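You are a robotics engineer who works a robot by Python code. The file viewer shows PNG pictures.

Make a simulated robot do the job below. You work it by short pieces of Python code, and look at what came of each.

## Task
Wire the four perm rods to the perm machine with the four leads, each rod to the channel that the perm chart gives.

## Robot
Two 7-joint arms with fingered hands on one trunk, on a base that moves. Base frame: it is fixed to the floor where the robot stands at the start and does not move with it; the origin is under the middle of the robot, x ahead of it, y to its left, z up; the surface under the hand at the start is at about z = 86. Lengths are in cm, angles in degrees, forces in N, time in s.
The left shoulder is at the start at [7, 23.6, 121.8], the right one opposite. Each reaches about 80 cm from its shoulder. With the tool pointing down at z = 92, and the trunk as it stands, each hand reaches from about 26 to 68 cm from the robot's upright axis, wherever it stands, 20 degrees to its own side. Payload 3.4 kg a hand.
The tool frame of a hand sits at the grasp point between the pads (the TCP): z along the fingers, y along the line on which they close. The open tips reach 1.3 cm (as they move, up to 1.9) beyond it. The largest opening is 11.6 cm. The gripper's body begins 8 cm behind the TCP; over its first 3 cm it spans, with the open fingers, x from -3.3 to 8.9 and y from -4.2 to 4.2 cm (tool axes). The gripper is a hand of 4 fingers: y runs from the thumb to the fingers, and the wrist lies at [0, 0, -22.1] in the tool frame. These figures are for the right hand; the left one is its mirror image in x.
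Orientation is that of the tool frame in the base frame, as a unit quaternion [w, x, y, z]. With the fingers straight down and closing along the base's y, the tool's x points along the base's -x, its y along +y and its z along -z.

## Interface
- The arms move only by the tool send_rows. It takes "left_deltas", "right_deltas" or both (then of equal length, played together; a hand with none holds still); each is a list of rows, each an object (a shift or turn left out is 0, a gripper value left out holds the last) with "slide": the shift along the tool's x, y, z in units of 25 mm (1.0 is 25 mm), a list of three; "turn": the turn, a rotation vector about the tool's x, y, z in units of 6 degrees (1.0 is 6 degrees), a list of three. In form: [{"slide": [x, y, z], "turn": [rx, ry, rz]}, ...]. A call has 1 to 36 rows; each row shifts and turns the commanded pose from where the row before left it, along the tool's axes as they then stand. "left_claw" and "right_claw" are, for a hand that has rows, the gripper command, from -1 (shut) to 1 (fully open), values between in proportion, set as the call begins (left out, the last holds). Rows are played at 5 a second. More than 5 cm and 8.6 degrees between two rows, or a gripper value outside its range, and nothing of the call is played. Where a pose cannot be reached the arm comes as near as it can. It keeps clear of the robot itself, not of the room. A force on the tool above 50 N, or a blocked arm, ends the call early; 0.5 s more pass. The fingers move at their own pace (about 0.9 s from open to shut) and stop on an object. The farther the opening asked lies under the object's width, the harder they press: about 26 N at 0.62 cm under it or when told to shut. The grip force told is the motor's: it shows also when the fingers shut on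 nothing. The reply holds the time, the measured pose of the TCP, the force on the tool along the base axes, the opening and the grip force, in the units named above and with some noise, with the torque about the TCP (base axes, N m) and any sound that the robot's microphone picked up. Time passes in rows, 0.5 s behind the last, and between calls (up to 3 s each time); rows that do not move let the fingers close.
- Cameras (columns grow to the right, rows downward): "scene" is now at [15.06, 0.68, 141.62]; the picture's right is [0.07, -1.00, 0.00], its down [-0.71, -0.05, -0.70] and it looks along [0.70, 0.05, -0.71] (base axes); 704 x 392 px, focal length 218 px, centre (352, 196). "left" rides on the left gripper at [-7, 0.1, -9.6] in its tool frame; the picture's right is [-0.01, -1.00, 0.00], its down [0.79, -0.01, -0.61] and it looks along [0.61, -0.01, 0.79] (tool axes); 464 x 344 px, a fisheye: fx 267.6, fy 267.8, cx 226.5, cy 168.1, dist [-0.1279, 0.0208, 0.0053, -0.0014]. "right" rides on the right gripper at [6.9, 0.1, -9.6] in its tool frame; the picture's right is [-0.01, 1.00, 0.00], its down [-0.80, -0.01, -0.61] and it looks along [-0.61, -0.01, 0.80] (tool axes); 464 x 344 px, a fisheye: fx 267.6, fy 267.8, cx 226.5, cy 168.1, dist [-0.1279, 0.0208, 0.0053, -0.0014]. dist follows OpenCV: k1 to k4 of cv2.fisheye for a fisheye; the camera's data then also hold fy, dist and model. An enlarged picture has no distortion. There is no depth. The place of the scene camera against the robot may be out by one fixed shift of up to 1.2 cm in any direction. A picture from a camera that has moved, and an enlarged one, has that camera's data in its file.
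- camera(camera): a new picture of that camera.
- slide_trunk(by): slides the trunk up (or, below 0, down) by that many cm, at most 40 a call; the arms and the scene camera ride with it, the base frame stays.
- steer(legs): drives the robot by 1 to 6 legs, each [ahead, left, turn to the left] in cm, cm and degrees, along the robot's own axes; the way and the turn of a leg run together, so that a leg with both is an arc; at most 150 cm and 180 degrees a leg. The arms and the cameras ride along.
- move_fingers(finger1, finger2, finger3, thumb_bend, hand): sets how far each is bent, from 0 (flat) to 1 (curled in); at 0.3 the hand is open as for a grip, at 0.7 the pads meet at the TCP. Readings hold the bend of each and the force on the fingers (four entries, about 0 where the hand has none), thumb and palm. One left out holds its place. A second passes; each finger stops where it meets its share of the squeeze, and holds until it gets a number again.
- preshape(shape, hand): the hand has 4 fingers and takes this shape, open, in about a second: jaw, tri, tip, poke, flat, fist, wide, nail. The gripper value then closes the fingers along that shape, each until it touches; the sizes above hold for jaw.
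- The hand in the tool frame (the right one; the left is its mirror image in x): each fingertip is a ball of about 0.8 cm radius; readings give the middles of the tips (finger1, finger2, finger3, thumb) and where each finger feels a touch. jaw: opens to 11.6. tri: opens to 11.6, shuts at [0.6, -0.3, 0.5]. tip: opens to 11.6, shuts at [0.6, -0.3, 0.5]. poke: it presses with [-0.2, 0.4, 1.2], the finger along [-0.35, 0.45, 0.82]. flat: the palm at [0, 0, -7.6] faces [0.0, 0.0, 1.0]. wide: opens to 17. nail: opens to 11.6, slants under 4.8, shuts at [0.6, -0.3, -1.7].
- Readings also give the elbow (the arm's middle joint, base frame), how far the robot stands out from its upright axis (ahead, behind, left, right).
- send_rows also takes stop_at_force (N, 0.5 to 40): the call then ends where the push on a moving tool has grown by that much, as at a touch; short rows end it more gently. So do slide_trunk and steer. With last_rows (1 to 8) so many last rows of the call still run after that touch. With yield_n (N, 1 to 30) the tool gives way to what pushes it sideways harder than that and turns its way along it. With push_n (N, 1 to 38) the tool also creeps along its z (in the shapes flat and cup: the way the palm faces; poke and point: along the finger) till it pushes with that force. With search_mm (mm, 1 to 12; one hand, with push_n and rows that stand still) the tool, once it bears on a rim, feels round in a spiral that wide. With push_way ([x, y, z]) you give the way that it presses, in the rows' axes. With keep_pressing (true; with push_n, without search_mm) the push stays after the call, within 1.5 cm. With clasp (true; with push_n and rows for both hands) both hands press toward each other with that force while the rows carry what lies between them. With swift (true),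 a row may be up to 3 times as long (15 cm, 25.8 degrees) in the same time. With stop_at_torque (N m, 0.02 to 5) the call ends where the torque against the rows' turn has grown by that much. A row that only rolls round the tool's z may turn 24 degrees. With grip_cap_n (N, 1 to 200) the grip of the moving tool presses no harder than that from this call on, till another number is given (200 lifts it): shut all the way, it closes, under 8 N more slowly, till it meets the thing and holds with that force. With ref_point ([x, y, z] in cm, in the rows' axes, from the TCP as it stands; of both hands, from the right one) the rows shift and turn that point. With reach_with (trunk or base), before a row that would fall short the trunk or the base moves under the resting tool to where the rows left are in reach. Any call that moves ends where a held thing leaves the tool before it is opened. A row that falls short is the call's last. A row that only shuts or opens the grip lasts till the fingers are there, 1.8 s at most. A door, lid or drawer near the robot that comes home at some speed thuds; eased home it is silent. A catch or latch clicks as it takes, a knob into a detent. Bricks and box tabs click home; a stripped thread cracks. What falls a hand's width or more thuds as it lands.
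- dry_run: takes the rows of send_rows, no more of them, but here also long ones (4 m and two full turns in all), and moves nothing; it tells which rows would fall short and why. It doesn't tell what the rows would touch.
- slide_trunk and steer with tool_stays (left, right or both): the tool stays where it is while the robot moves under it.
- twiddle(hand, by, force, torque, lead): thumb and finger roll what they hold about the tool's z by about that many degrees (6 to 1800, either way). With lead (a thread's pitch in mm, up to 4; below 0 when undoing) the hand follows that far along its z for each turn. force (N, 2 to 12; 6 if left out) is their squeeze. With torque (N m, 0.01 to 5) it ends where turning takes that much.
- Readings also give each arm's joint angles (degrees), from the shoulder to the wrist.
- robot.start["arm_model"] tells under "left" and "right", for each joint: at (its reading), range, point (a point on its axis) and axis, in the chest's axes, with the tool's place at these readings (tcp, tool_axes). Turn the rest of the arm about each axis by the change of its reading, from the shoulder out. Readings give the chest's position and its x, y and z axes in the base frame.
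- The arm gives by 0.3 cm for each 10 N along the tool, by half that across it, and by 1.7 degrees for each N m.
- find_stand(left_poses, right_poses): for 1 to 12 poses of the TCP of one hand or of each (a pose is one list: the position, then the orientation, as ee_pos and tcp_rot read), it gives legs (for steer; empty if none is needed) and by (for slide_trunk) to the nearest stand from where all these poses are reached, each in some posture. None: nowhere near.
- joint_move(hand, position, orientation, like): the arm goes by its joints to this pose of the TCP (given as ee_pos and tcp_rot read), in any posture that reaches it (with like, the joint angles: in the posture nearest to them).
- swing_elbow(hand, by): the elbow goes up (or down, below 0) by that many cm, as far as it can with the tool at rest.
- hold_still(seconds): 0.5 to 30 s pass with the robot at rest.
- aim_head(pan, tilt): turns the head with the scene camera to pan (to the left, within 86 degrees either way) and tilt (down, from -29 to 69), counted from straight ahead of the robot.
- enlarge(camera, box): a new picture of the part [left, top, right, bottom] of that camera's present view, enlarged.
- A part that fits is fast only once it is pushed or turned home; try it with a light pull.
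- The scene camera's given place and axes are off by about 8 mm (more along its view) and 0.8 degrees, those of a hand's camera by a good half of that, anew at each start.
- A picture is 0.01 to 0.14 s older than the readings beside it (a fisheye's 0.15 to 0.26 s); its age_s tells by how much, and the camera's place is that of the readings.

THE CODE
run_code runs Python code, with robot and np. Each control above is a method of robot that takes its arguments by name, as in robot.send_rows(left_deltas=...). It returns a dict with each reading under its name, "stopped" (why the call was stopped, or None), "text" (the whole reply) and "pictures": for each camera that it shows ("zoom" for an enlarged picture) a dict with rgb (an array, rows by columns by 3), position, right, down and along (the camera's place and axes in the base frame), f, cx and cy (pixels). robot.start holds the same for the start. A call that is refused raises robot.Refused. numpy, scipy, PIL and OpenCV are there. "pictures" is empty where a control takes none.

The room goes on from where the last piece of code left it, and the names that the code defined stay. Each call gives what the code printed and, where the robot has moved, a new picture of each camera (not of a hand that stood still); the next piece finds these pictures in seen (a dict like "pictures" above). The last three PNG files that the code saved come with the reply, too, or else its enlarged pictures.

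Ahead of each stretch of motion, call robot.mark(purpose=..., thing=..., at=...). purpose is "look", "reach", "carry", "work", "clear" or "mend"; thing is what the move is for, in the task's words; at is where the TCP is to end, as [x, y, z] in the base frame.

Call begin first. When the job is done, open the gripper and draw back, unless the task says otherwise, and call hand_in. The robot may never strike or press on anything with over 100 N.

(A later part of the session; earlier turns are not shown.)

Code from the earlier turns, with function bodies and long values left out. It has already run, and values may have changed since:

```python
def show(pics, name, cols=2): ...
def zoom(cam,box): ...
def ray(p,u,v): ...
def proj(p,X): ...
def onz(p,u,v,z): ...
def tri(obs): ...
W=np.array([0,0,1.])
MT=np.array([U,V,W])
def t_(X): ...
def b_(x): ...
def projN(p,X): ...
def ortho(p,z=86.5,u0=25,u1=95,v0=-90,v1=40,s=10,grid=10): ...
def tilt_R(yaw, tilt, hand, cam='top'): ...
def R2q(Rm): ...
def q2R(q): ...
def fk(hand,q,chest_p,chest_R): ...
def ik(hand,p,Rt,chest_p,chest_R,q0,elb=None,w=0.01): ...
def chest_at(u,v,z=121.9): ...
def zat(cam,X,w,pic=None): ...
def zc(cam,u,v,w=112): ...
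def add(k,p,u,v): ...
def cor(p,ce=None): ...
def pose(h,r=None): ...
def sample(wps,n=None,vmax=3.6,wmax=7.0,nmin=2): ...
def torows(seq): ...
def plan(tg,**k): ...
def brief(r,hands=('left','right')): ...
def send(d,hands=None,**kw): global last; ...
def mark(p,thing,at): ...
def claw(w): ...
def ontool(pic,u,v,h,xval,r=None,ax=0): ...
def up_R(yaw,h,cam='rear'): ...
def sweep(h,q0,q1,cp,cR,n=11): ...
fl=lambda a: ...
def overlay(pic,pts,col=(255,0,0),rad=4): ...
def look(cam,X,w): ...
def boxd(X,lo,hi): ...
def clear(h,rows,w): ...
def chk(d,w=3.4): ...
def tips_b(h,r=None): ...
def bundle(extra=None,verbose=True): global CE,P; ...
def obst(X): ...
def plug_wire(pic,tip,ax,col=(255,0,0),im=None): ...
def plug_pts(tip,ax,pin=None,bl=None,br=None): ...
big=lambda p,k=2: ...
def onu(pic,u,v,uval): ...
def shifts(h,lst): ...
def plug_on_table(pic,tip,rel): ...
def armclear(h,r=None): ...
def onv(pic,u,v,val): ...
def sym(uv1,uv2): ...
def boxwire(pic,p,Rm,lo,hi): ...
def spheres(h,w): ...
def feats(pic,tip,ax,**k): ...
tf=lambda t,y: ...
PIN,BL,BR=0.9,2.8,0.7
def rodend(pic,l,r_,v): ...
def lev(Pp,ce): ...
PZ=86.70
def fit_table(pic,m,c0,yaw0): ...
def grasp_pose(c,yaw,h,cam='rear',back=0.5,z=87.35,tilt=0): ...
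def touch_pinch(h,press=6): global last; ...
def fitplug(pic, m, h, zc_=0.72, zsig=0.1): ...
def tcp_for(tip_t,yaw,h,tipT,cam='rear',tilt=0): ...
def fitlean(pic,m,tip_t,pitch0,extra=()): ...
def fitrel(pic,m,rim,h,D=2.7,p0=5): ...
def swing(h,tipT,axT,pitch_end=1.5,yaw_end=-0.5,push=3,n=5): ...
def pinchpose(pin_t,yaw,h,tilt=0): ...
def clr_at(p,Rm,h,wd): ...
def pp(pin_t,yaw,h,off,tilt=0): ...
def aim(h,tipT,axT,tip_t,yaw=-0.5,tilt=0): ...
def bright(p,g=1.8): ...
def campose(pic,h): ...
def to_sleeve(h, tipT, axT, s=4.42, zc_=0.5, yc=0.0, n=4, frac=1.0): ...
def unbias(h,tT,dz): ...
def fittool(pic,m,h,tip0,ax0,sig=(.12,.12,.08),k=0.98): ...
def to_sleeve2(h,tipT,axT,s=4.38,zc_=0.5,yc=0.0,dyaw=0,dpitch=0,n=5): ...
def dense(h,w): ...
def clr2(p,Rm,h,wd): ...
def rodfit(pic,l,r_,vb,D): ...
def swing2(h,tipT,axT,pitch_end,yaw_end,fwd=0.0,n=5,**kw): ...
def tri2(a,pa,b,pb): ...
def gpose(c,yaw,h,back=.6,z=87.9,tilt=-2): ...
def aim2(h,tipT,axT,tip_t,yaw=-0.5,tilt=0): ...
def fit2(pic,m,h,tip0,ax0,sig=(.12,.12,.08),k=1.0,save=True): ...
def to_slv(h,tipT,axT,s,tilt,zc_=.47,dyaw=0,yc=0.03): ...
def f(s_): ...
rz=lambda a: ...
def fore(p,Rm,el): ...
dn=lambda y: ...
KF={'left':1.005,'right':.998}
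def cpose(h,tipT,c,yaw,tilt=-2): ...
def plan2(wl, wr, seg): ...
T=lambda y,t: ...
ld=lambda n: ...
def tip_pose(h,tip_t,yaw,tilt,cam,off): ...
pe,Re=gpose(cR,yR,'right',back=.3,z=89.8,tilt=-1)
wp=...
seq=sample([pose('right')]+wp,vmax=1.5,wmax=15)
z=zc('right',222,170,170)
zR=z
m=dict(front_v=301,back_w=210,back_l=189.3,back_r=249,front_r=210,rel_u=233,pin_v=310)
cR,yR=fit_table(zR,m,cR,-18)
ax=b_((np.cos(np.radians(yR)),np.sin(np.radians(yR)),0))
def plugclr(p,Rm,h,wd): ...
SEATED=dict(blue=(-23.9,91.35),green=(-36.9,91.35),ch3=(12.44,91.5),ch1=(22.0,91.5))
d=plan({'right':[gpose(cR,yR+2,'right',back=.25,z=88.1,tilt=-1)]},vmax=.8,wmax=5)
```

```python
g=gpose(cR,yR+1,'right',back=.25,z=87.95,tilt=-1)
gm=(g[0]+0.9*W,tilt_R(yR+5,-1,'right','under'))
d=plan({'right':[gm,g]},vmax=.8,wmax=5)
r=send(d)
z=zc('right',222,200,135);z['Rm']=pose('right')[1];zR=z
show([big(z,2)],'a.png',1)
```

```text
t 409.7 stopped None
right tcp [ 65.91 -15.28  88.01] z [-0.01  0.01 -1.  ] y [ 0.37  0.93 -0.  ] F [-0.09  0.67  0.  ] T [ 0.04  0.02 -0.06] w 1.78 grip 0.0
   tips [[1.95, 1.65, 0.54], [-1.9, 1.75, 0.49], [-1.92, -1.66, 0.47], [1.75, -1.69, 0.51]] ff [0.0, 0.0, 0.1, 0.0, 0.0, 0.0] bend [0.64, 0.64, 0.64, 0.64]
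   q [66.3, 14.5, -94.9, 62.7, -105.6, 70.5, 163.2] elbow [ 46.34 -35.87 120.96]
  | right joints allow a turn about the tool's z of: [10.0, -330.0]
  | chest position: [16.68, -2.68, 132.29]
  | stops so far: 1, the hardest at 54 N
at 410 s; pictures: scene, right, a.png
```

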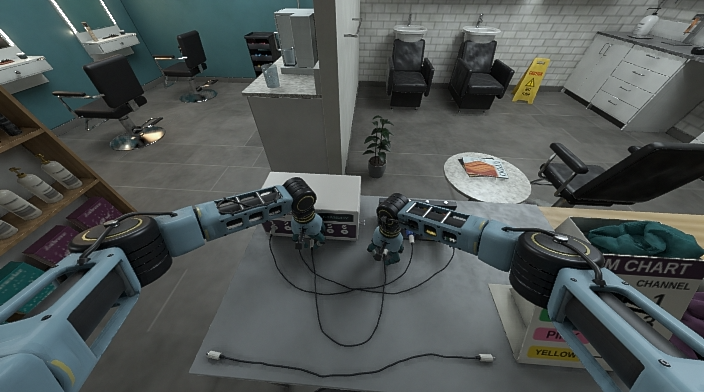

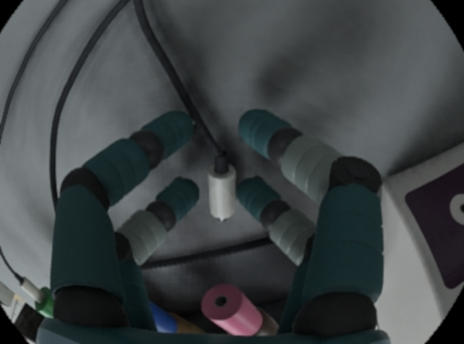

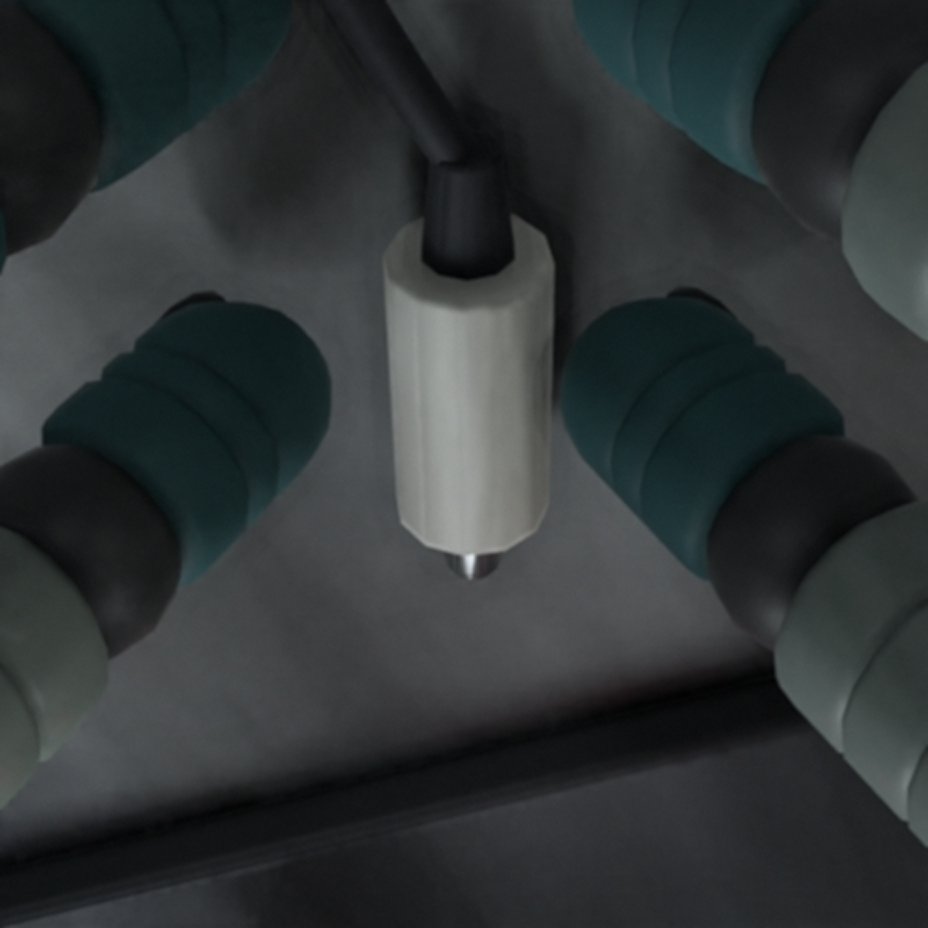

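```python
m=dict(front_v=277,back_w=155,back_l=192.5,back_r=277,front_l=198.5,front_r=274.5,rel_u=235,pin_v=290,pin_u=236.5)
cR,yR=fit_table(zR,m,cR,yR)
p,Rm=pose('right');print('centre in tool',Rm.T@(b_(cR)-p))
pr=dict(seen['right'],cam='right')
for q in [(215,148),(205,133),(196,118),(185,98),(172,75)]:
    print(q,Rm.T@(onz(cor(pr),*q,86.2)-p))
```

```text
centre [ 67.95 -15.75] yaw -22.5 [ 3.1 -1.5 -1.4  2.2 -1.2  0.9 -0.6 -1.   0. ]
centre in tool [-2.09  0.31  1.28]
(215, 148) [ 0.29 -0.    1.81]
(205, 133) [ 1.13 -0.44  1.83]
(196, 118) [ 1.93 -0.82  1.84]
(185, 98) [ 2.96 -1.25  1.85]
(172, 75) [ 4.1  -1.74  1.87]
at 410 s; pictures: none, as the robot has not moved
```

```python
def gapy(pic,h,col,xt):
    # tool y of a picture column at the tips' depth
    Rm=pic['Rm'];cam=np.array([6.9,.1,-9.6]) if h=='right' else np.array([-7,.1,-9.6]);pc=pic['position']-Rm@cam
    a=projN(cor(pic),np.array([pc+Rm@np.array([xt,y,.5]) for y in(0,1)]))[:,0];return (col-a[0])/(a[1]-a[0])
gy=gapy(zR,'right',223,-1.9);print('gap y',gy)
g=gpose(cR,yR+1,'right',back=.25,z=87.9,tilt=-3);g=(g[0]-g[1][:,1]*gy,g[1])
p,Rm=pose('right');print('shift',Rm.T@(g[0]-p))
d=plan({'right':[g]},vmax=.5,wmax=3)
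d['right_deltas']+=[{'slide':fl(g[1].T@(-W)*.11/2.5)}]*8
r=send(d,right_claw=claw(1.65),stop_at_force=3.5)
z=zc('right',222,200,135);z['Rm']=pose('right')[1];zR=z
show([big(z,2)],'a.png',1)
```

```text
gap y 0.04347240256289346
shift [0.05 0.26 0.11]
t 411.9 stopped stopped in row 9 (right hand): the force on the tool changed by as much as was asked; the commanded pose now lies on the row's line, as far along as the tool got
right tcp [ 66.16 -15.05  87.46] z [-0.05  0.02 -1.  ] y [ 0.36  0.93 -0.  ] F [-0.21  0.6   0.1 ] T [0.02 0.07 0.03] w 1.62 grip 0.1
   tips [[1.91, 1.62, 0.44], [-1.9, 1.75, 0.49], [-1.92, -1.64, 0.53], [1.8, -1.55, 0.54]] ff [0.0, 0.0, 0.3, 0.1, 0.0, 0.0] bend [0.64, 0.64, 0.64, 0.65]
   q [65.6, 12.6, -93.9, 58.0, -103.1, 71.1, 159.1] elbow [ 46.21 -35.17 120.83]
  | right joints allow a turn about the tool's z of: [10.0, -330.0]
  | chest position: [16.69, -2.67, 132.28]
  | stops so far: 1, the hardest at 54 N
  | stopped in row 9 (right hand): the force on the tool changed by as much as was asked; the commanded pose now lies on the row's line, as far along as the tool got
at 412 s; pictures: scene, right, a.png
```

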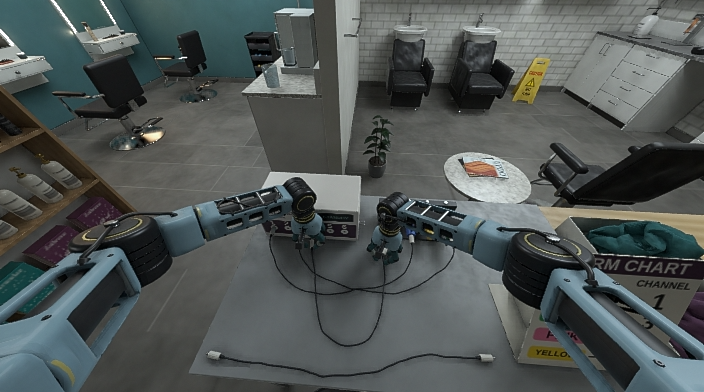

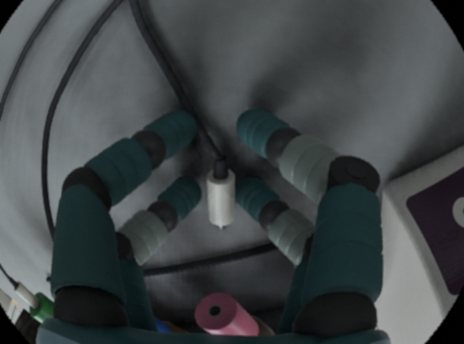

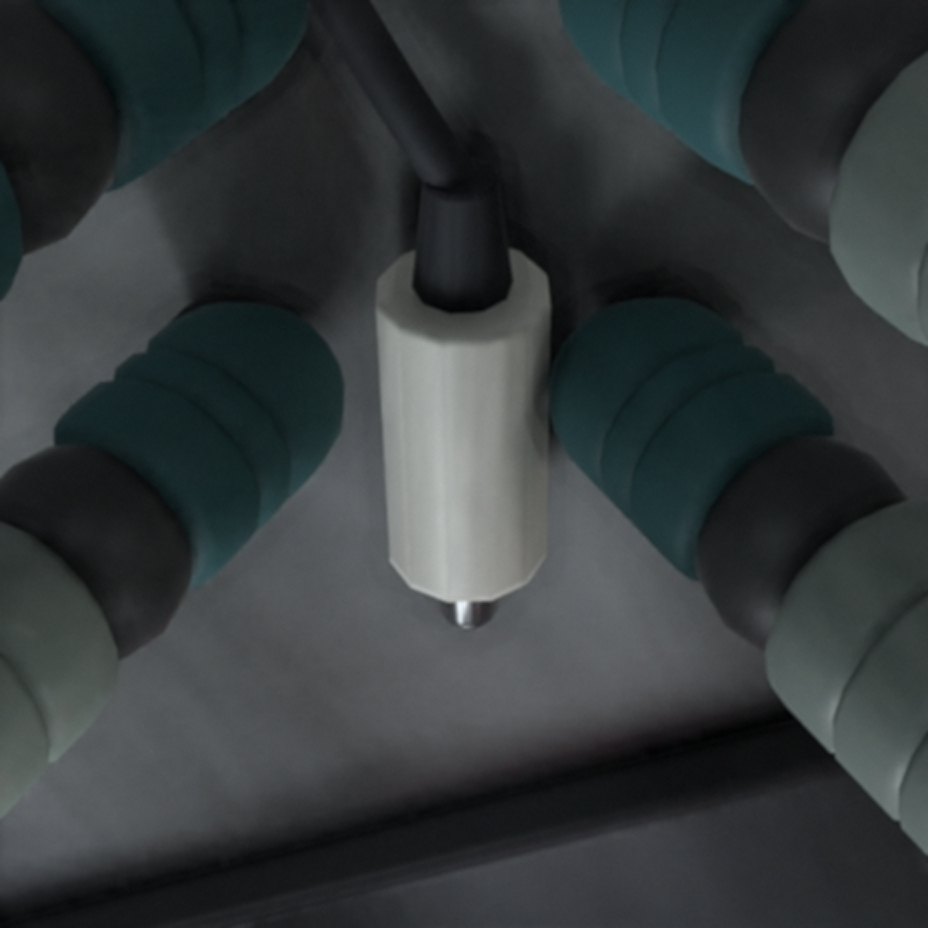

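```python
Rm=pose('right')[1]
r=send({'right_deltas':[{'slide':[0,0.16/2.5,0]},{},{},{}]},push_n=6)
z=zc('right',222,200,135);z1=z
r=robot.move_fingers(hand='right',finger2=.725,finger3=.725);last=r;brief(r,['right'])
z=zc('right',222,200,135);z['Rm']=pose('right')[1];zR=z
show([big(z1,2),big(z,2)],'a.png',2)
```

```text
t 412.8 stopped None
right tcp [ 66.15 -14.81  87.66] z [-0.05  0.02 -1.  ] y [ 0.36  0.93 -0.  ] F [-0.76 -2.17  6.7 ] T [-0.16 -0.1  -0.01] w 1.64 grip 0.0
   tips [[1.91, 1.62, 0.44], [-1.89, 1.57, 0.35], [-1.93, -1.61, 0.5], [1.8, -1.55, 0.54]] ff [0.0, 0.6, 5.8, 0.0, 0.1, 0.0] bend [0.64, 0.64, 0.64, 0.65]
   q [65.6, 11.9, -93.9, 57.2, -103.3, 71.0, 159.1] elbow [ 46.38 -34.68 120.7 ]
  | left_mean force: [0.08, 0.16, 0.34]
  | right_mean force: [0.47, -1.5, 4.75]
  | right_touch: [-, [-2.33, 1.8, 1.38], [-2.28, -1.84, 1.37], -]
  | right joints allow a turn about the tool's z of: [10.0, -330.0]
  | chest position: [16.72, -2.74, 132.33]
  | stops so far: 1, the hardest at 54 N
t 414.2 stopped None
right tcp [ 66.13 -14.79  87.54] z [-0.05  0.02 -1.  ] y [ 0.36  0.93 -0.  ] F [-0.72 -1.45  8.1 ] T [-0.09 -0.2   0.  ] w 1.74 grip 6.0
   tips [[1.91, 1.62, 0.44], [-1.95, 1.28, 0.59], [-1.92, -1.36, 0.53], [1.8, -1.55, 0.54]] ff [0.1, 5.0, 5.7, 0.0, 0.1, 0.1] bend [0.64, 0.67, 0.65, 0.65]
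   q [65.7, 12.1, -93.9, 57.6, -103.4, 70.9, 159.3] elbow [ 46.49 -34.93 120.84]
  | left_mean force: [-0.01, -0.07, -0.2]
  | right_mean force: [0.35, -1.05, 8.2]
  | right_touch: [-, [-2.22, 1.1, 1.22], [-2.31, -1.35, 1.18], -]
  | chest position: [16.7, -2.7, 132.32]
  | stops so far: 1, the hardest at 54 N
at 414 s; pictures: scene, a.png
```

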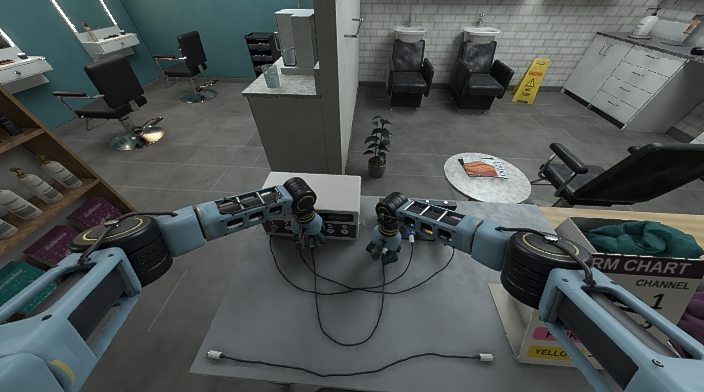

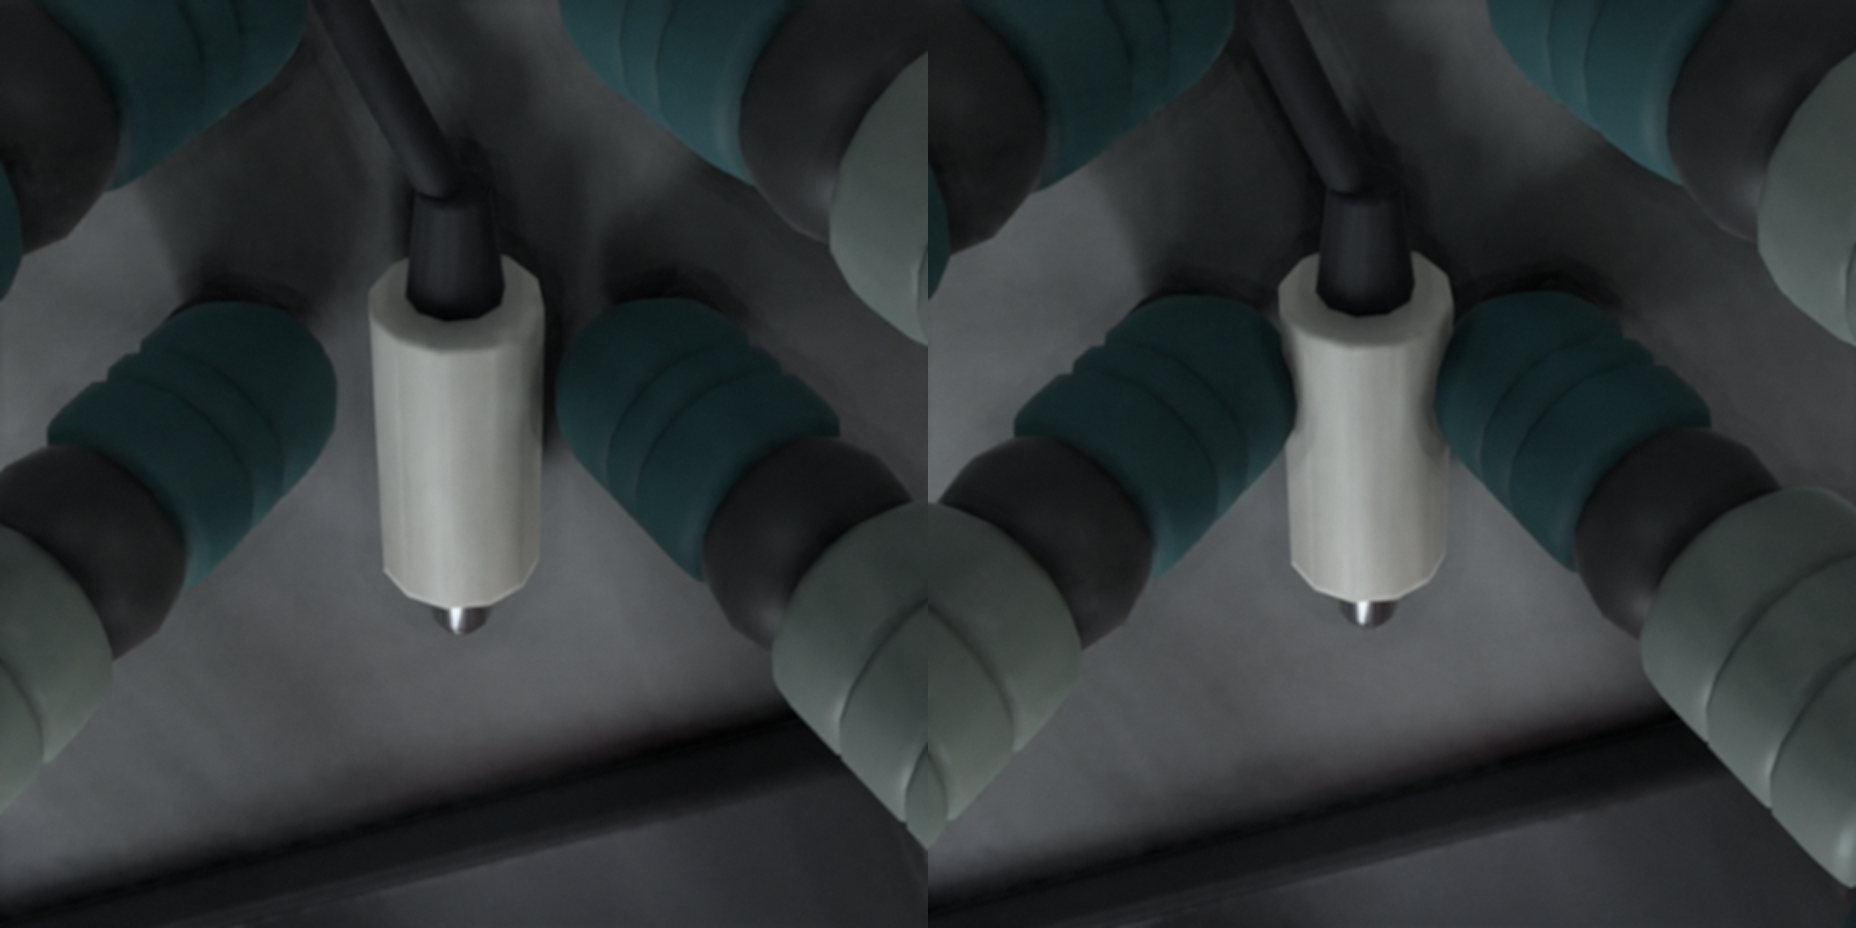

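```python
mark('carry','lead',b_((67.0,-17.45,91.9)))
r=send({'right_deltas':shifts('right',[(0,0,.2),(0,0,.4),(0,0,.5),(0,0,.4)])})
z=zc('right',222,200,135);z['Rm']=pose('right')[1];zR=z
show([big(z,2)],'a.png',1)
```

```text
t 415.4 stopped stopped in row 4 (right hand): the held thing left the tool; the commanded pose is now the measured one
right tcp [ 66.01 -14.82  87.94] z [-0.05  0.02 -1.  ] y [ 0.36  0.93 -0.  ] F [-0.45 -0.69 -0.3 ] T [ 0.01 -0.01 -0.04] w 1.74 grip 0.4
   tips [[1.91, 1.62, 0.44], [-1.88, 1.61, 0.8], [-1.86, -1.2, 0.58], [1.8, -1.55, 0.54]] ff [0.0, 0.1, 0.5, 0.0, 0.1, 0.0] bend [0.64, 0.64, 0.67, 0.65]
   q [66.0, 12.8, -93.9, 59.1, -103.4, 71.4, 160.0] elbow [ 46.02 -34.65 121.  ]
  | right_touch: [-, -, [-1.89, -0.45, 0.8], -]
  | right joints allow a turn about the tool's z of: [10.0, -330.0]
  | chest position: [16.69, -2.64, 132.32]
  | stops so far: 1, the hardest at 54 N
  | stopped in row 4 (right hand): the held thing left the tool; the commanded pose is now the measured one
at 415 s; pictures: scene, right, a.png
```

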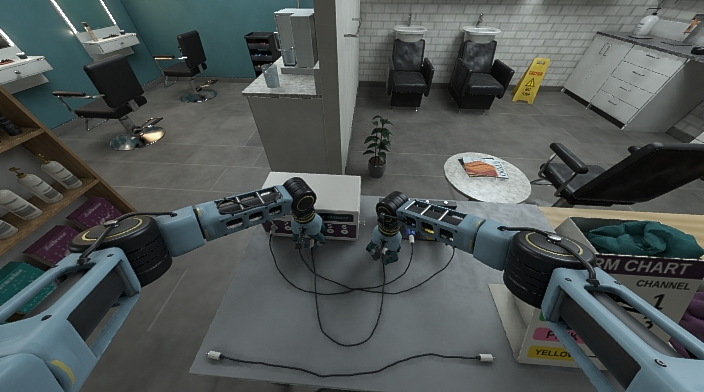

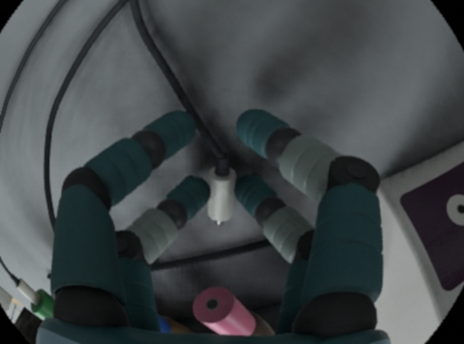

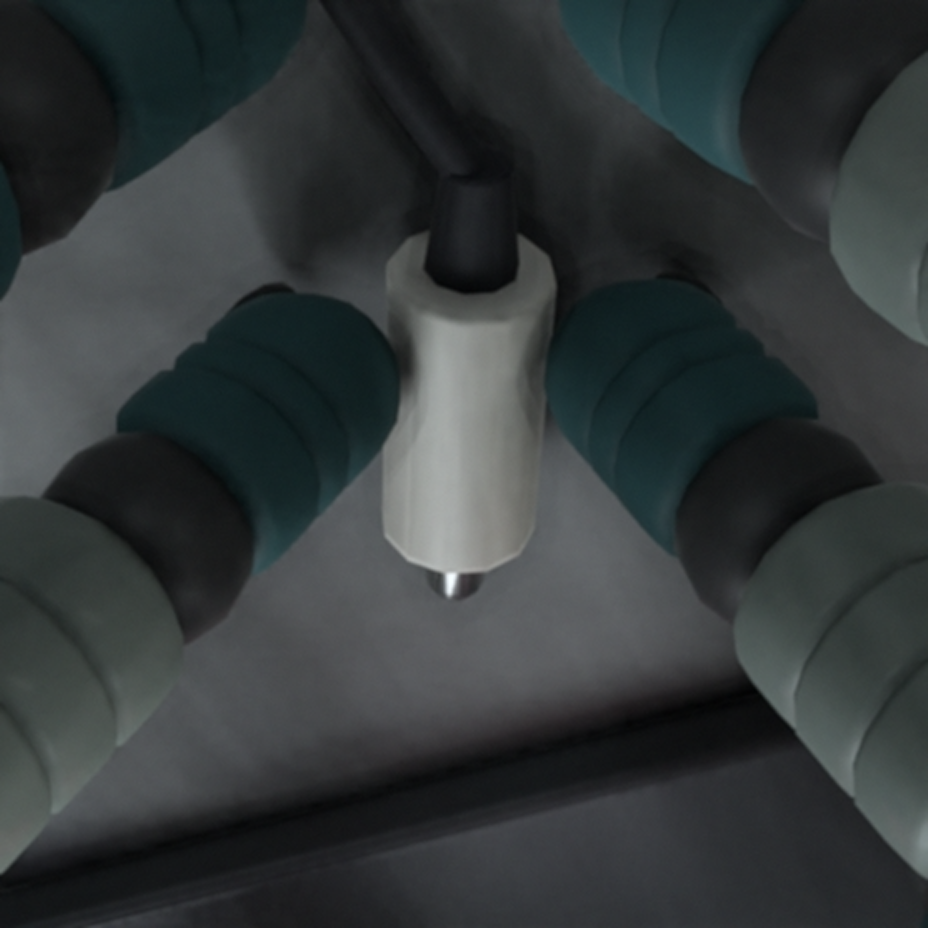

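```python
m=dict(front_v=286.5,back_w=162,back_l=193,back_r=278,front_l=191.5,front_r=268.5,rel_u=238.5,pin_v=300.5,pin_u=227.5)
cR,yR=fit_table(zR,m,cR,yR)
g=gpose(cR,yR+2,'right',back=.25,z=87.8,tilt=-1.3);g=(g[0]-g[1][:,1]*.03,g[1])
p,Rm=pose('right');print('shift',Rm.T@(g[0]-p))
mark('mend','lead',g[0]-.35*W)
d=plan({'right':[g]},vmax=.5,wmax=3)
r=send(d,right_claw=claw(1.65))
z=zc('right',222,200,135);z['Rm']=pose('right')[1];zR=z
show([big(z,2)],'a.png',1)
```

```text
centre [ 68.17 -15.58] yaw -24.7 [ 3.2 -2.  -1.   1.7 -1.1  0.2 -0.3 -0.6  0.5]
shift [-0.16  0.1   0.13]
t 416.4 stopped None
right tcp [ 66.13 -14.76  87.7 ] z [-0.02  0.01 -1.  ] y [ 0.39  0.92 -0.  ] F [0.32 0.31 0.4 ] T [-0.02 -0.03 -0.01] w 1.66 grip 0.0
   tips [[1.91, 1.62, 0.44], [-1.89, 1.64, 0.4], [-1.9, -1.65, 0.45], [1.8, -1.55, 0.54]] ff [0.0, 0.1, 0.0, 0.0, 0.0, 0.0] bend [0.64, 0.65, 0.64, 0.65]
   q [66.0, 12.7, -94.5, 59.7, -105.0, 70.5, 162.9] elbow [ 46.02 -34.65 121.  ]
  | right joints allow a turn about the tool's z of: [10.0, -330.0]
  | chest position: [16.69, -2.65, 132.32]
  | stops so far: 1, the hardest at 54 N
at 416 s; pictures: scene, a.png
```

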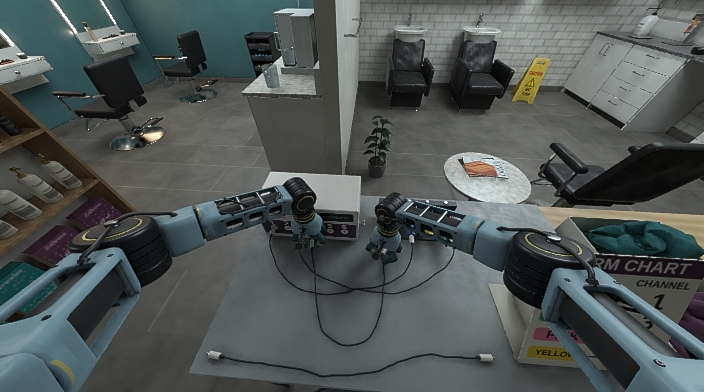

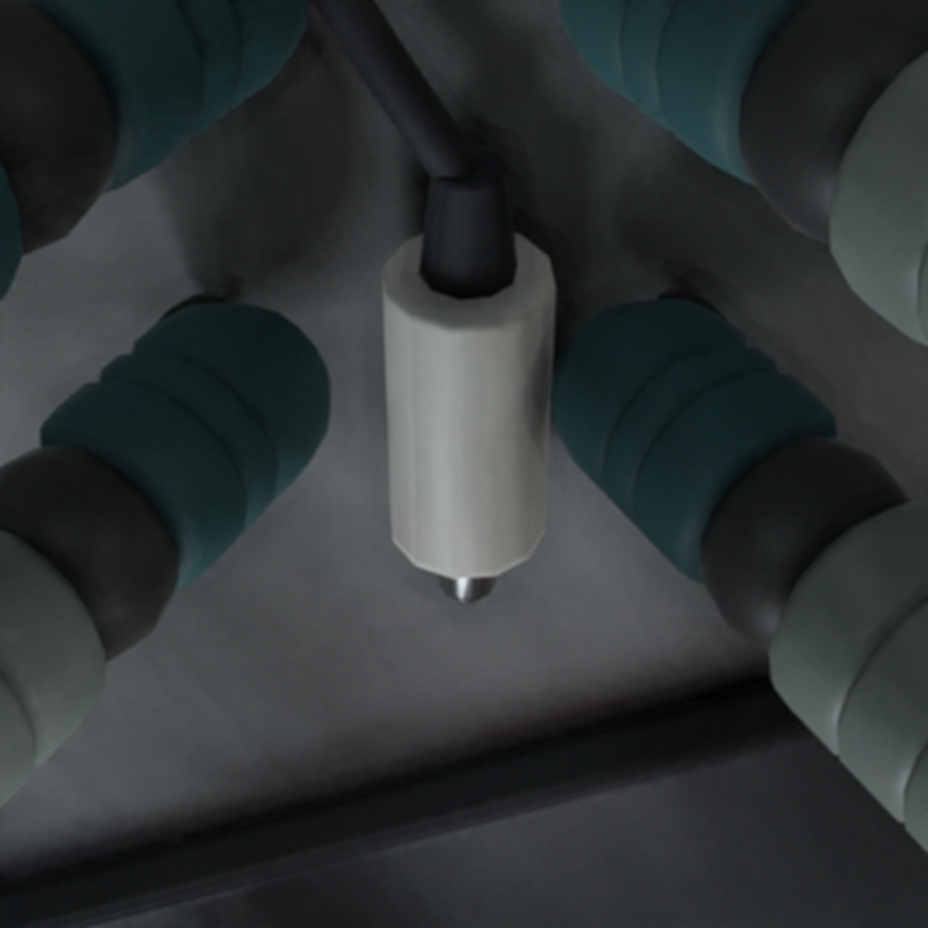

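```python
Rm=pose('right')[1]
rows=[{'slide':[0,0.22/2.5,0]},{}]+[{'slide':fl(Rm.T@(-W)*.11/2.5)}]*7
r=send({'right_deltas':rows},stop_at_force=3.5)
z=zc('right',222,200,135);z['Rm']=pose('right')[1];zR=z
show([big(z,2)],'a.png',1)
```

```text
t 418.5 stopped stopped in row 8 (right hand): the force on the tool changed by as much as was asked; the commanded pose now lies on the row's line, as far along as the tool got
right tcp [ 66.23 -14.55  87.49] z [-0.02  0.01 -1.  ] y [ 0.39  0.92 -0.  ] F [ 0.85 -0.61  1.1 ] T [0.   0.01 0.01] w 1.58 grip 0.1
   tips [[1.91, 1.62, 0.44], [-1.98, 1.57, 0.51], [-1.83, -1.63, 0.44], [1.8, -1.55, 0.54]] ff [0.1, 0.7, 0.0, 0.1, 0.1, 0.0] bend [0.64, 0.65, 0.64, 0.65]
   q [65.7, 12.0, -94.5, 58.7, -105.0, 70.3, 162.6] elbow [ 46.29 -34.8  120.95]
  | right_touch: [-, [-2.34, 1.65, 1.39], -, -]
  | right joints allow a turn about the tool's z of: [10.0, -330.0]
  | chest position: [16.68, -2.64, 132.32]
  | stops so far: 1, the hardest at 54 N
  | stopped in row 8 (right hand): the force on the tool changed by as much as was asked; the commanded pose now lies on the row's line, as far along as the tool got
at 419 s; pictures: scene, a.png
```

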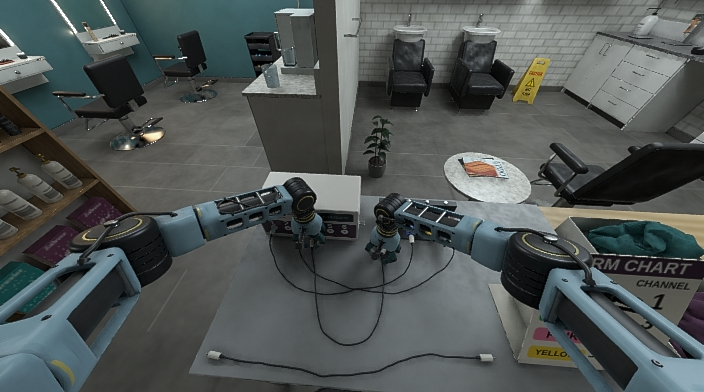

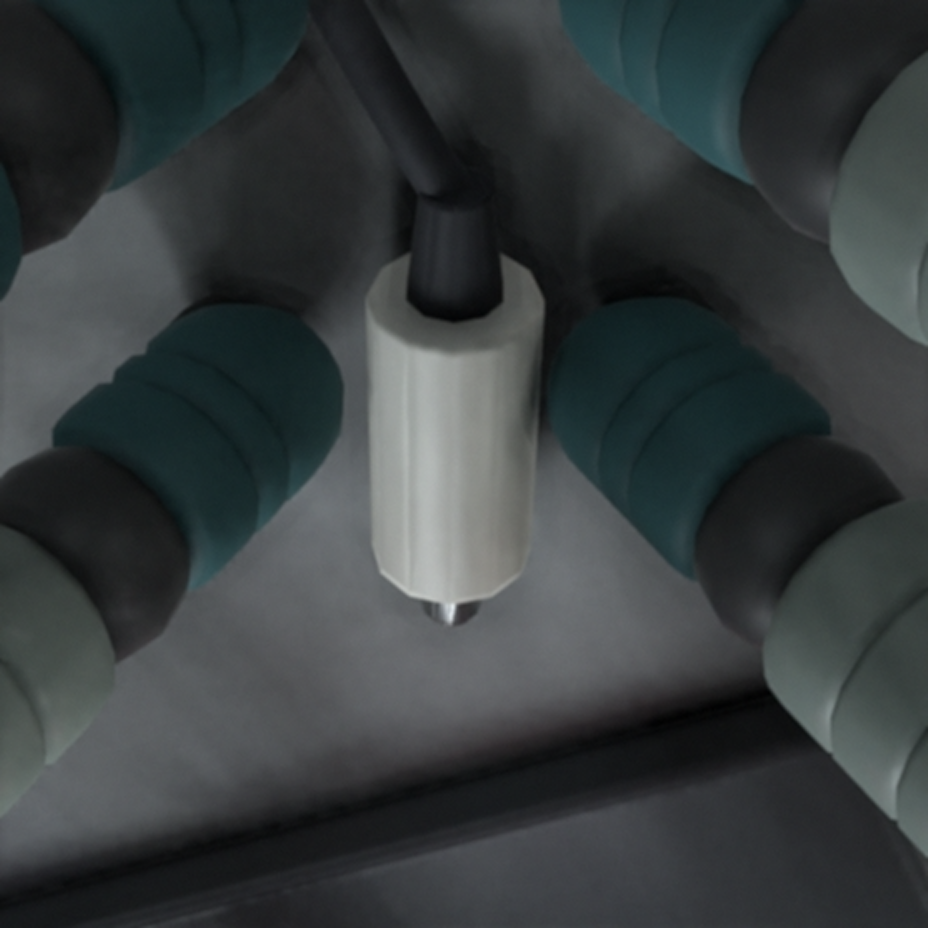

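```python
r=send({'right_deltas':[{},{},{}]},push_n=5.5)
r=robot.move_fingers(hand='right',finger2=.725,finger3=.725);last=r;brief(r,['right'])
z=zc('right',222,200,135);z['Rm']=pose('right')[1];zR=z
show([big(z,2)],'a.png',1)
```

```text
t 419.4 stopped None
right tcp [ 66.26 -14.44  87.47] z [-0.02  0.01 -1.  ] y [0.39 0.92 0.  ] F [-0.73 -0.27  4.8 ] T [-0.04 -0.04  0.  ] w 1.61 grip 0.1
   tips [[1.91, 1.62, 0.44], [-1.89, 1.58, 0.42], [-1.83, -1.63, 0.44], [1.8, -1.55, 0.54]] ff [0.1, 1.8, 1.9, 0.0, 0.0, 0.0] bend [0.64, 0.65, 0.64, 0.65]
   q [65.6, 11.9, -94.5, 58.3, -105.1, 70.1, 162.5] elbow [ 46.63 -34.4  120.81]
  | left_mean force: [0.06, -0.32, -0.37]
  | right_mean force: [-0.16, -0.03, 2.86]
  | right_touch: [-, [-2.34, 1.59, 1.41], [-2.32, -1.89, 1.43], -]
  | right joints allow a turn about the tool's z of: [10.0, -330.0]
  | chest position: [16.65, -2.68, 132.36]
  | stops so far: 1, the hardest at 54 N
t 420.8 stopped None
right tcp [ 66.28 -14.48  87.54] z [-0.02  0.01 -1.  ] y [ 0.39  0.92 -0.  ] F [ 0.16 -0.16  8.4 ] T [-0.04 -0.14  0.  ] w 1.74 grip 7.0
   tips [[1.91, 1.62, 0.44], [-1.86, 1.25, 0.47], [-1.88, -1.27, 0.47], [1.8, -1.55, 0.54]] ff [0.0, 6.3, 6.4, 0.0, 0.0, 0.0] bend [0.64, 0.66, 0.67, 0.65]
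   q [65.7, 11.9, -94.5, 58.6, -105.2, 70.1, 162.7] elbow [ 46.63 -34.4  120.81]
  | left_mean force: [0.41, 0.16, 0.35]
  | right_mean force: [0.18, -0.12, 6.27]
  | right_touch: [-, [-2.11, 1.08, 1.0], [-2.16, -0.99, 1.06], -]
  | chest position: [16.62, -2.67, 132.36]
  | stops so far: 1, the hardest at 54 N
at 421 s; pictures: scene, a.png
```

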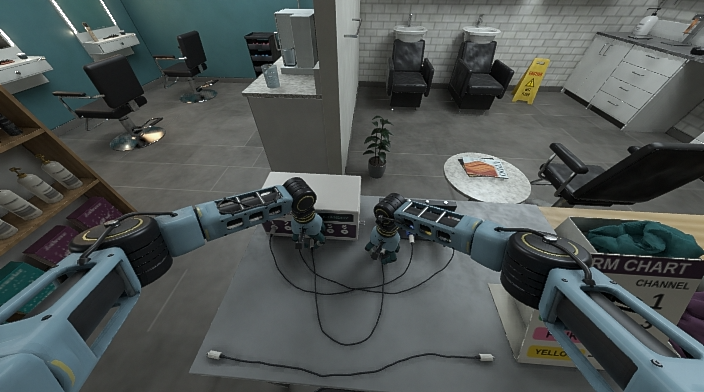

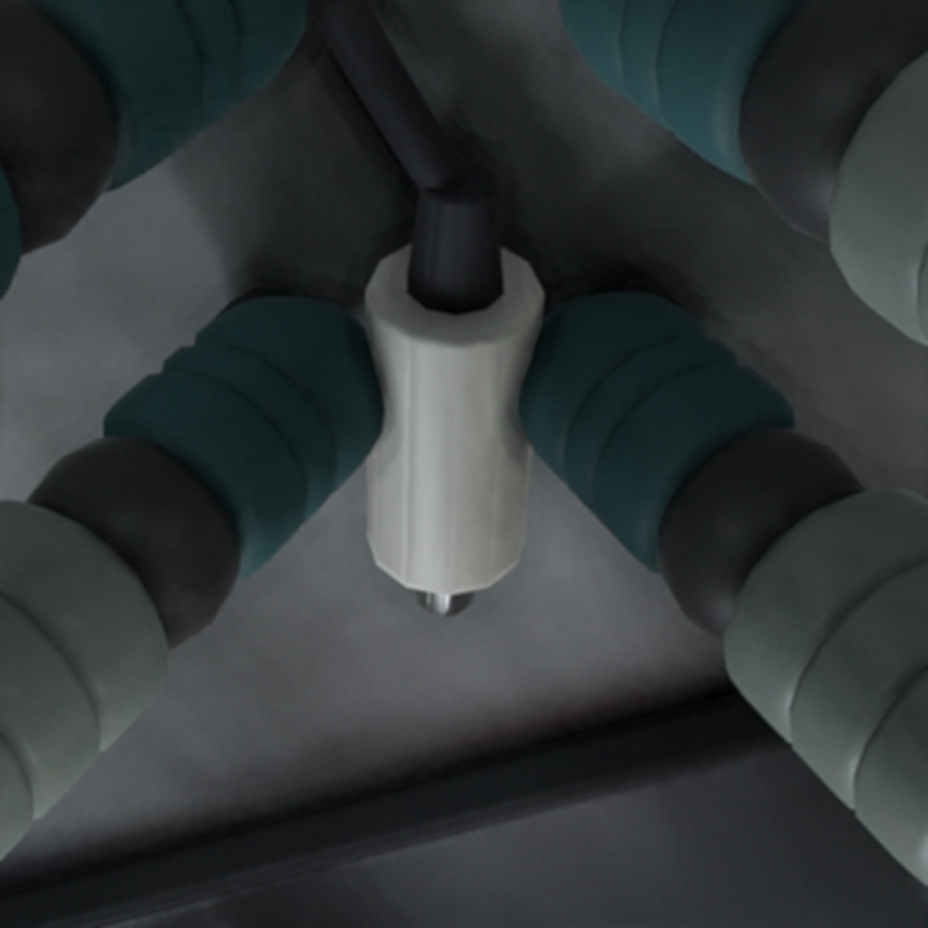

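```python
mark('carry','lead',b_((67.0,-17.45,91.9)))
r=send({'right_deltas':shifts('right',[(0,0,.15),(0,0,.2),(0,0,.3),(0,0,.45),(0,0,.4)])})
z=zc('right',222,200,135);z['Rm']=pose('right')[1];zR=z
show([big(z,2)],'a.png',1)
```

```text
t 422.4 stopped None
right tcp [ 66.29 -14.55  88.67] z [-0.02  0.01 -1.  ] y [ 0.39  0.92 -0.  ] F [ 0.62 -0.96 -0.7 ] T [ 0.01  0.01 -0.01] w 1.74 grip 4.0
   tips [[1.91, 1.62, 0.44], [-1.95, 1.32, 0.7], [-1.88, -1.35, 0.69], [1.8, -1.55, 0.54]] ff [0.0, 3.2, 3.3, 0.1, 0.0, 0.1] bend [0.64, 0.66, 0.66, 0.65]
   q [67.0, 13.2, -94.1, 61.5, -105.1, 71.6, 164.0] elbow [ 46.22 -35.23 121.57]
  | right_touch: [-, [-1.85, 0.7, 0.88], [-1.84, -0.76, 0.81], -]
  | right joints allow a turn about the tool's z of: [10.0, -330.0]
  | chest position: [16.81, -2.71, 132.46]
  | stops so far: 1, the hardest at 54 N
at 422 s; pictures: scene, right, a.png
```

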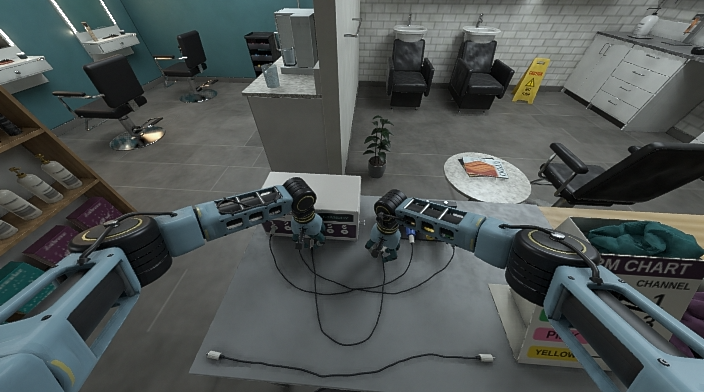

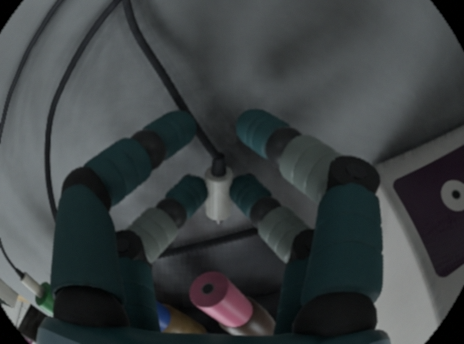

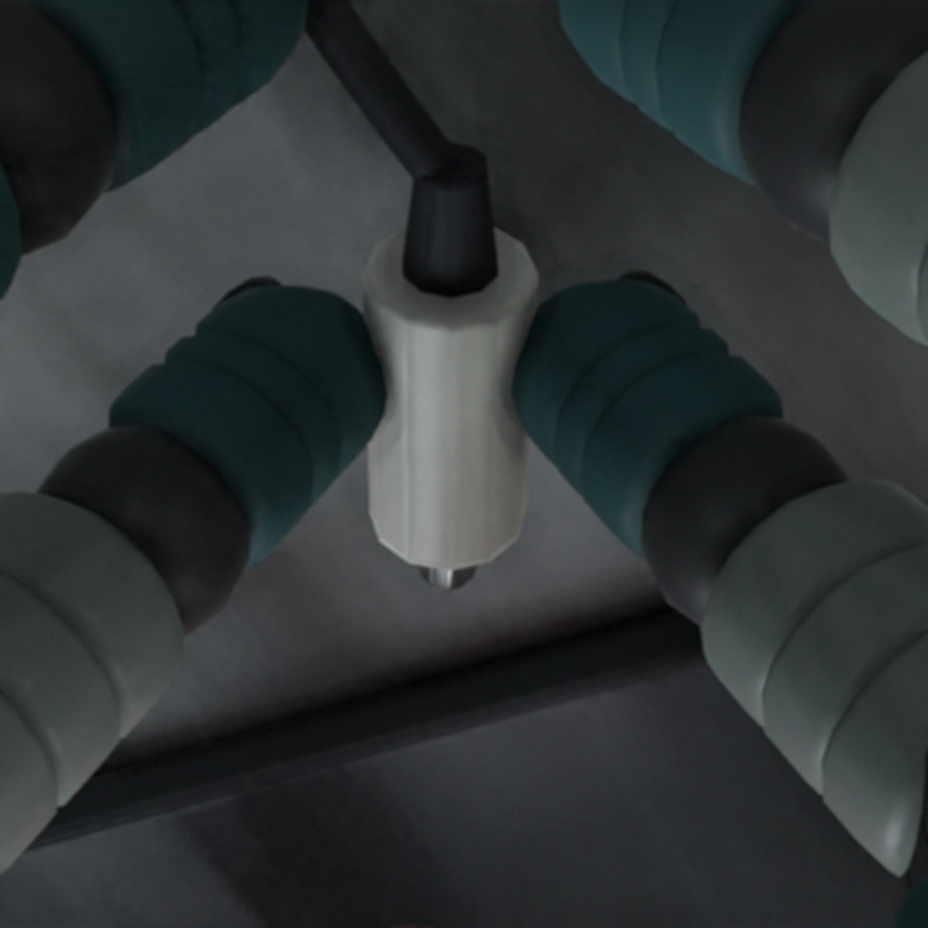

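```python
r=robot.move_fingers(hand='right',finger2=.74,finger3=.74);last=r;brief(r,['right'])
z=zc('right',222,200,135);z['Rm']=pose('right')[1];zR=z
show([big(z,2)],'a.png',1)
```

```text
t 423.4 stopped None
right tcp [ 66.3  -14.47  88.61] z [-0.02  0.01 -1.  ] y [ 0.39  0.92 -0.  ] F [ 1.39 -0.27  0.  ] T [-0.01  0.03  0.03] w 1.74 grip 5.2
   tips [[1.91, 1.62, 0.44], [-1.89, 1.19, 0.69], [-1.97, -1.18, 0.53], [1.8, -1.55, 0.54]] ff [0.0, 5.3, 5.4, 0.0, 0.1, 0.1] bend [0.64, 0.66, 0.66, 0.65]
   q [66.9, 13.3, -94.2, 61.6, -105.1, 71.5, 164.0] elbow [ 46.22 -35.23 121.57]
  | left_mean force: [0.01, 0.3, -0.16]
  | right_mean force: [0.11, -0.02, -0.16]
  | right_touch: [-, [-1.78, 0.7, 0.87], [-1.94, -0.69, 0.85], -]
  | chest position: [16.81, -2.71, 132.46]
  | stops so far: 1, the hardest at 54 N
at 423 s; pictures: scene, a.png
```

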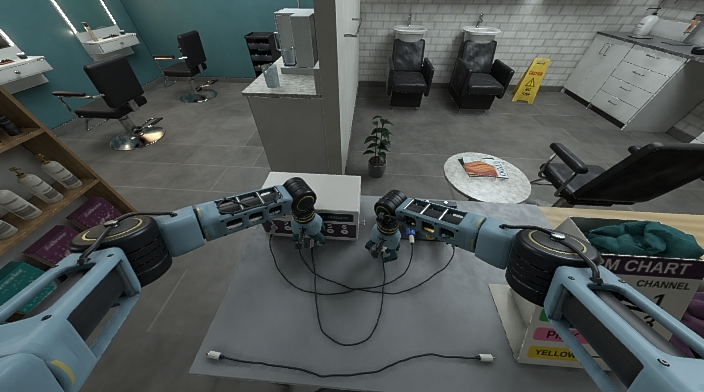

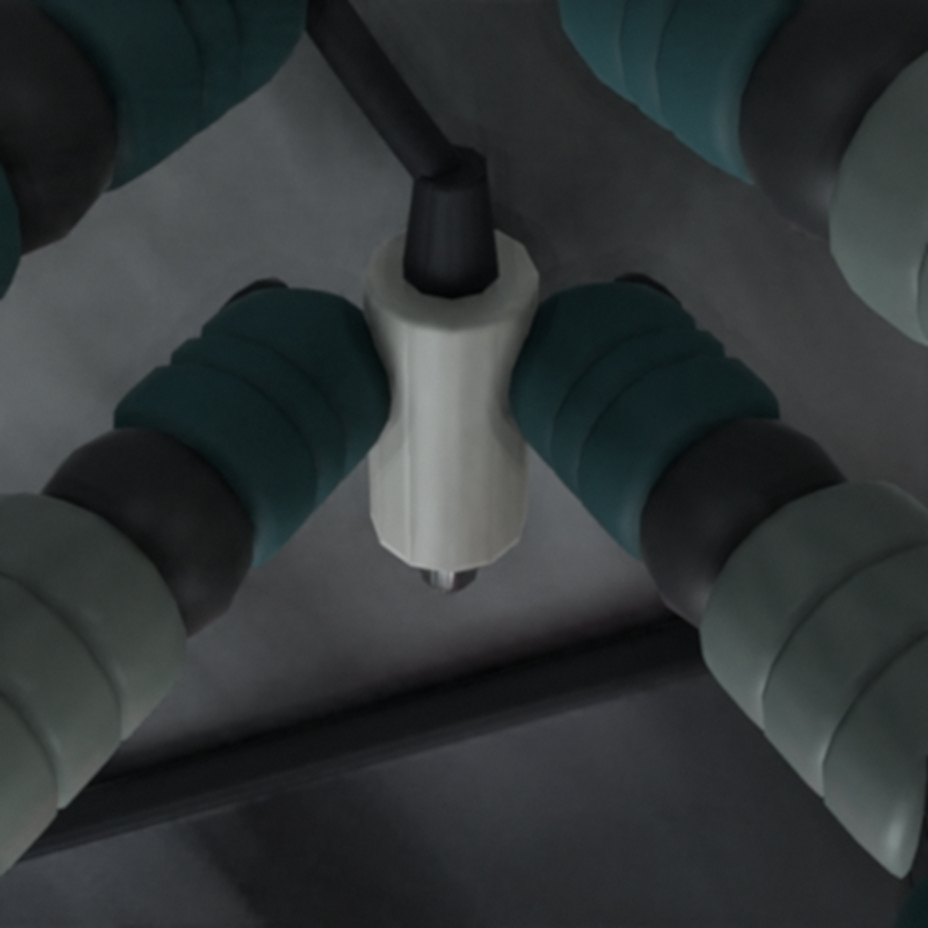

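```python
m=dict(front_v=285.5,back_w=165,back_l=181.5,back_r=269.5,front_l=185,front_r=263.5,rel_u=225.5,pin_v=296,pin_u=224)
tT,aT=fit2(zR,m,'right',np.array([-4.4,0,.95]),np.array([-1.,0,0]),sig=(.3,.12,.08),k=KF['right'])
HP=np.array([71.58,-17.45,91.35])
g=aim2('right',tT,aT,HP+[-1.2,0,0],-0.5,2)
p,Rm=pose('right')
gm=(b_((65.6,-15.6,91.3)),tilt_R(-12,0,'right','under'))
d=plan({'right':[gm,g]},vmax=.9,wmax=4);print(t_(g[0]),len(d['right_deltas']));chk(d,1.7)
seq=sample([pose('right'),gm,g],vmax=.9,wmax=4)
print([plugclr(*s,'right',1.7)['blue'] for s in seq]);print([t_(s[0]+s[1]@tT).round(1).tolist() for s in seq])
```

```text
tipT [-4.7  -0.06  1.  ] axT [-1.   -0.04  0.01] pitch -1.5 yaw -24.9 sleeveT [-0.35  0.12  0.97] res [ 2.  -0.7 -0.5  0.3  0.1  0.   0.1 -1.3 -0.  -1.  -0.5  0.7]
[ 65.65 -17.54  92.19] 10
right 10 rows; clearance {'machine': (2.6, 'knuckle', 0), 'rods': (3.1, 'mid', 9), 'table': (1.5, 'tip', 0)}
every row is in reach
[2.37, 2.35, 2.35, 2.46, 2.56, 2.61, 2.59, 2.53, 2.42, 2.27, 2.22]
[[70.6, -16.3, 87.5], [70.6, -16.3, 87.8], [70.4, -16.3, 88.4], [70.3, -16.4, 89.2], [70.3, -16.5, 89.9], [70.2, -16.6, 90.3], [70.2, -16.8, 90.7], [70.2, -16.9, 91.0], [70.3, -17.2, 91.2], [70.4, -17.4, 91.3], [70.4, -17.5, 91.4]]
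at 423 s; pictures: scene, fit.png
```

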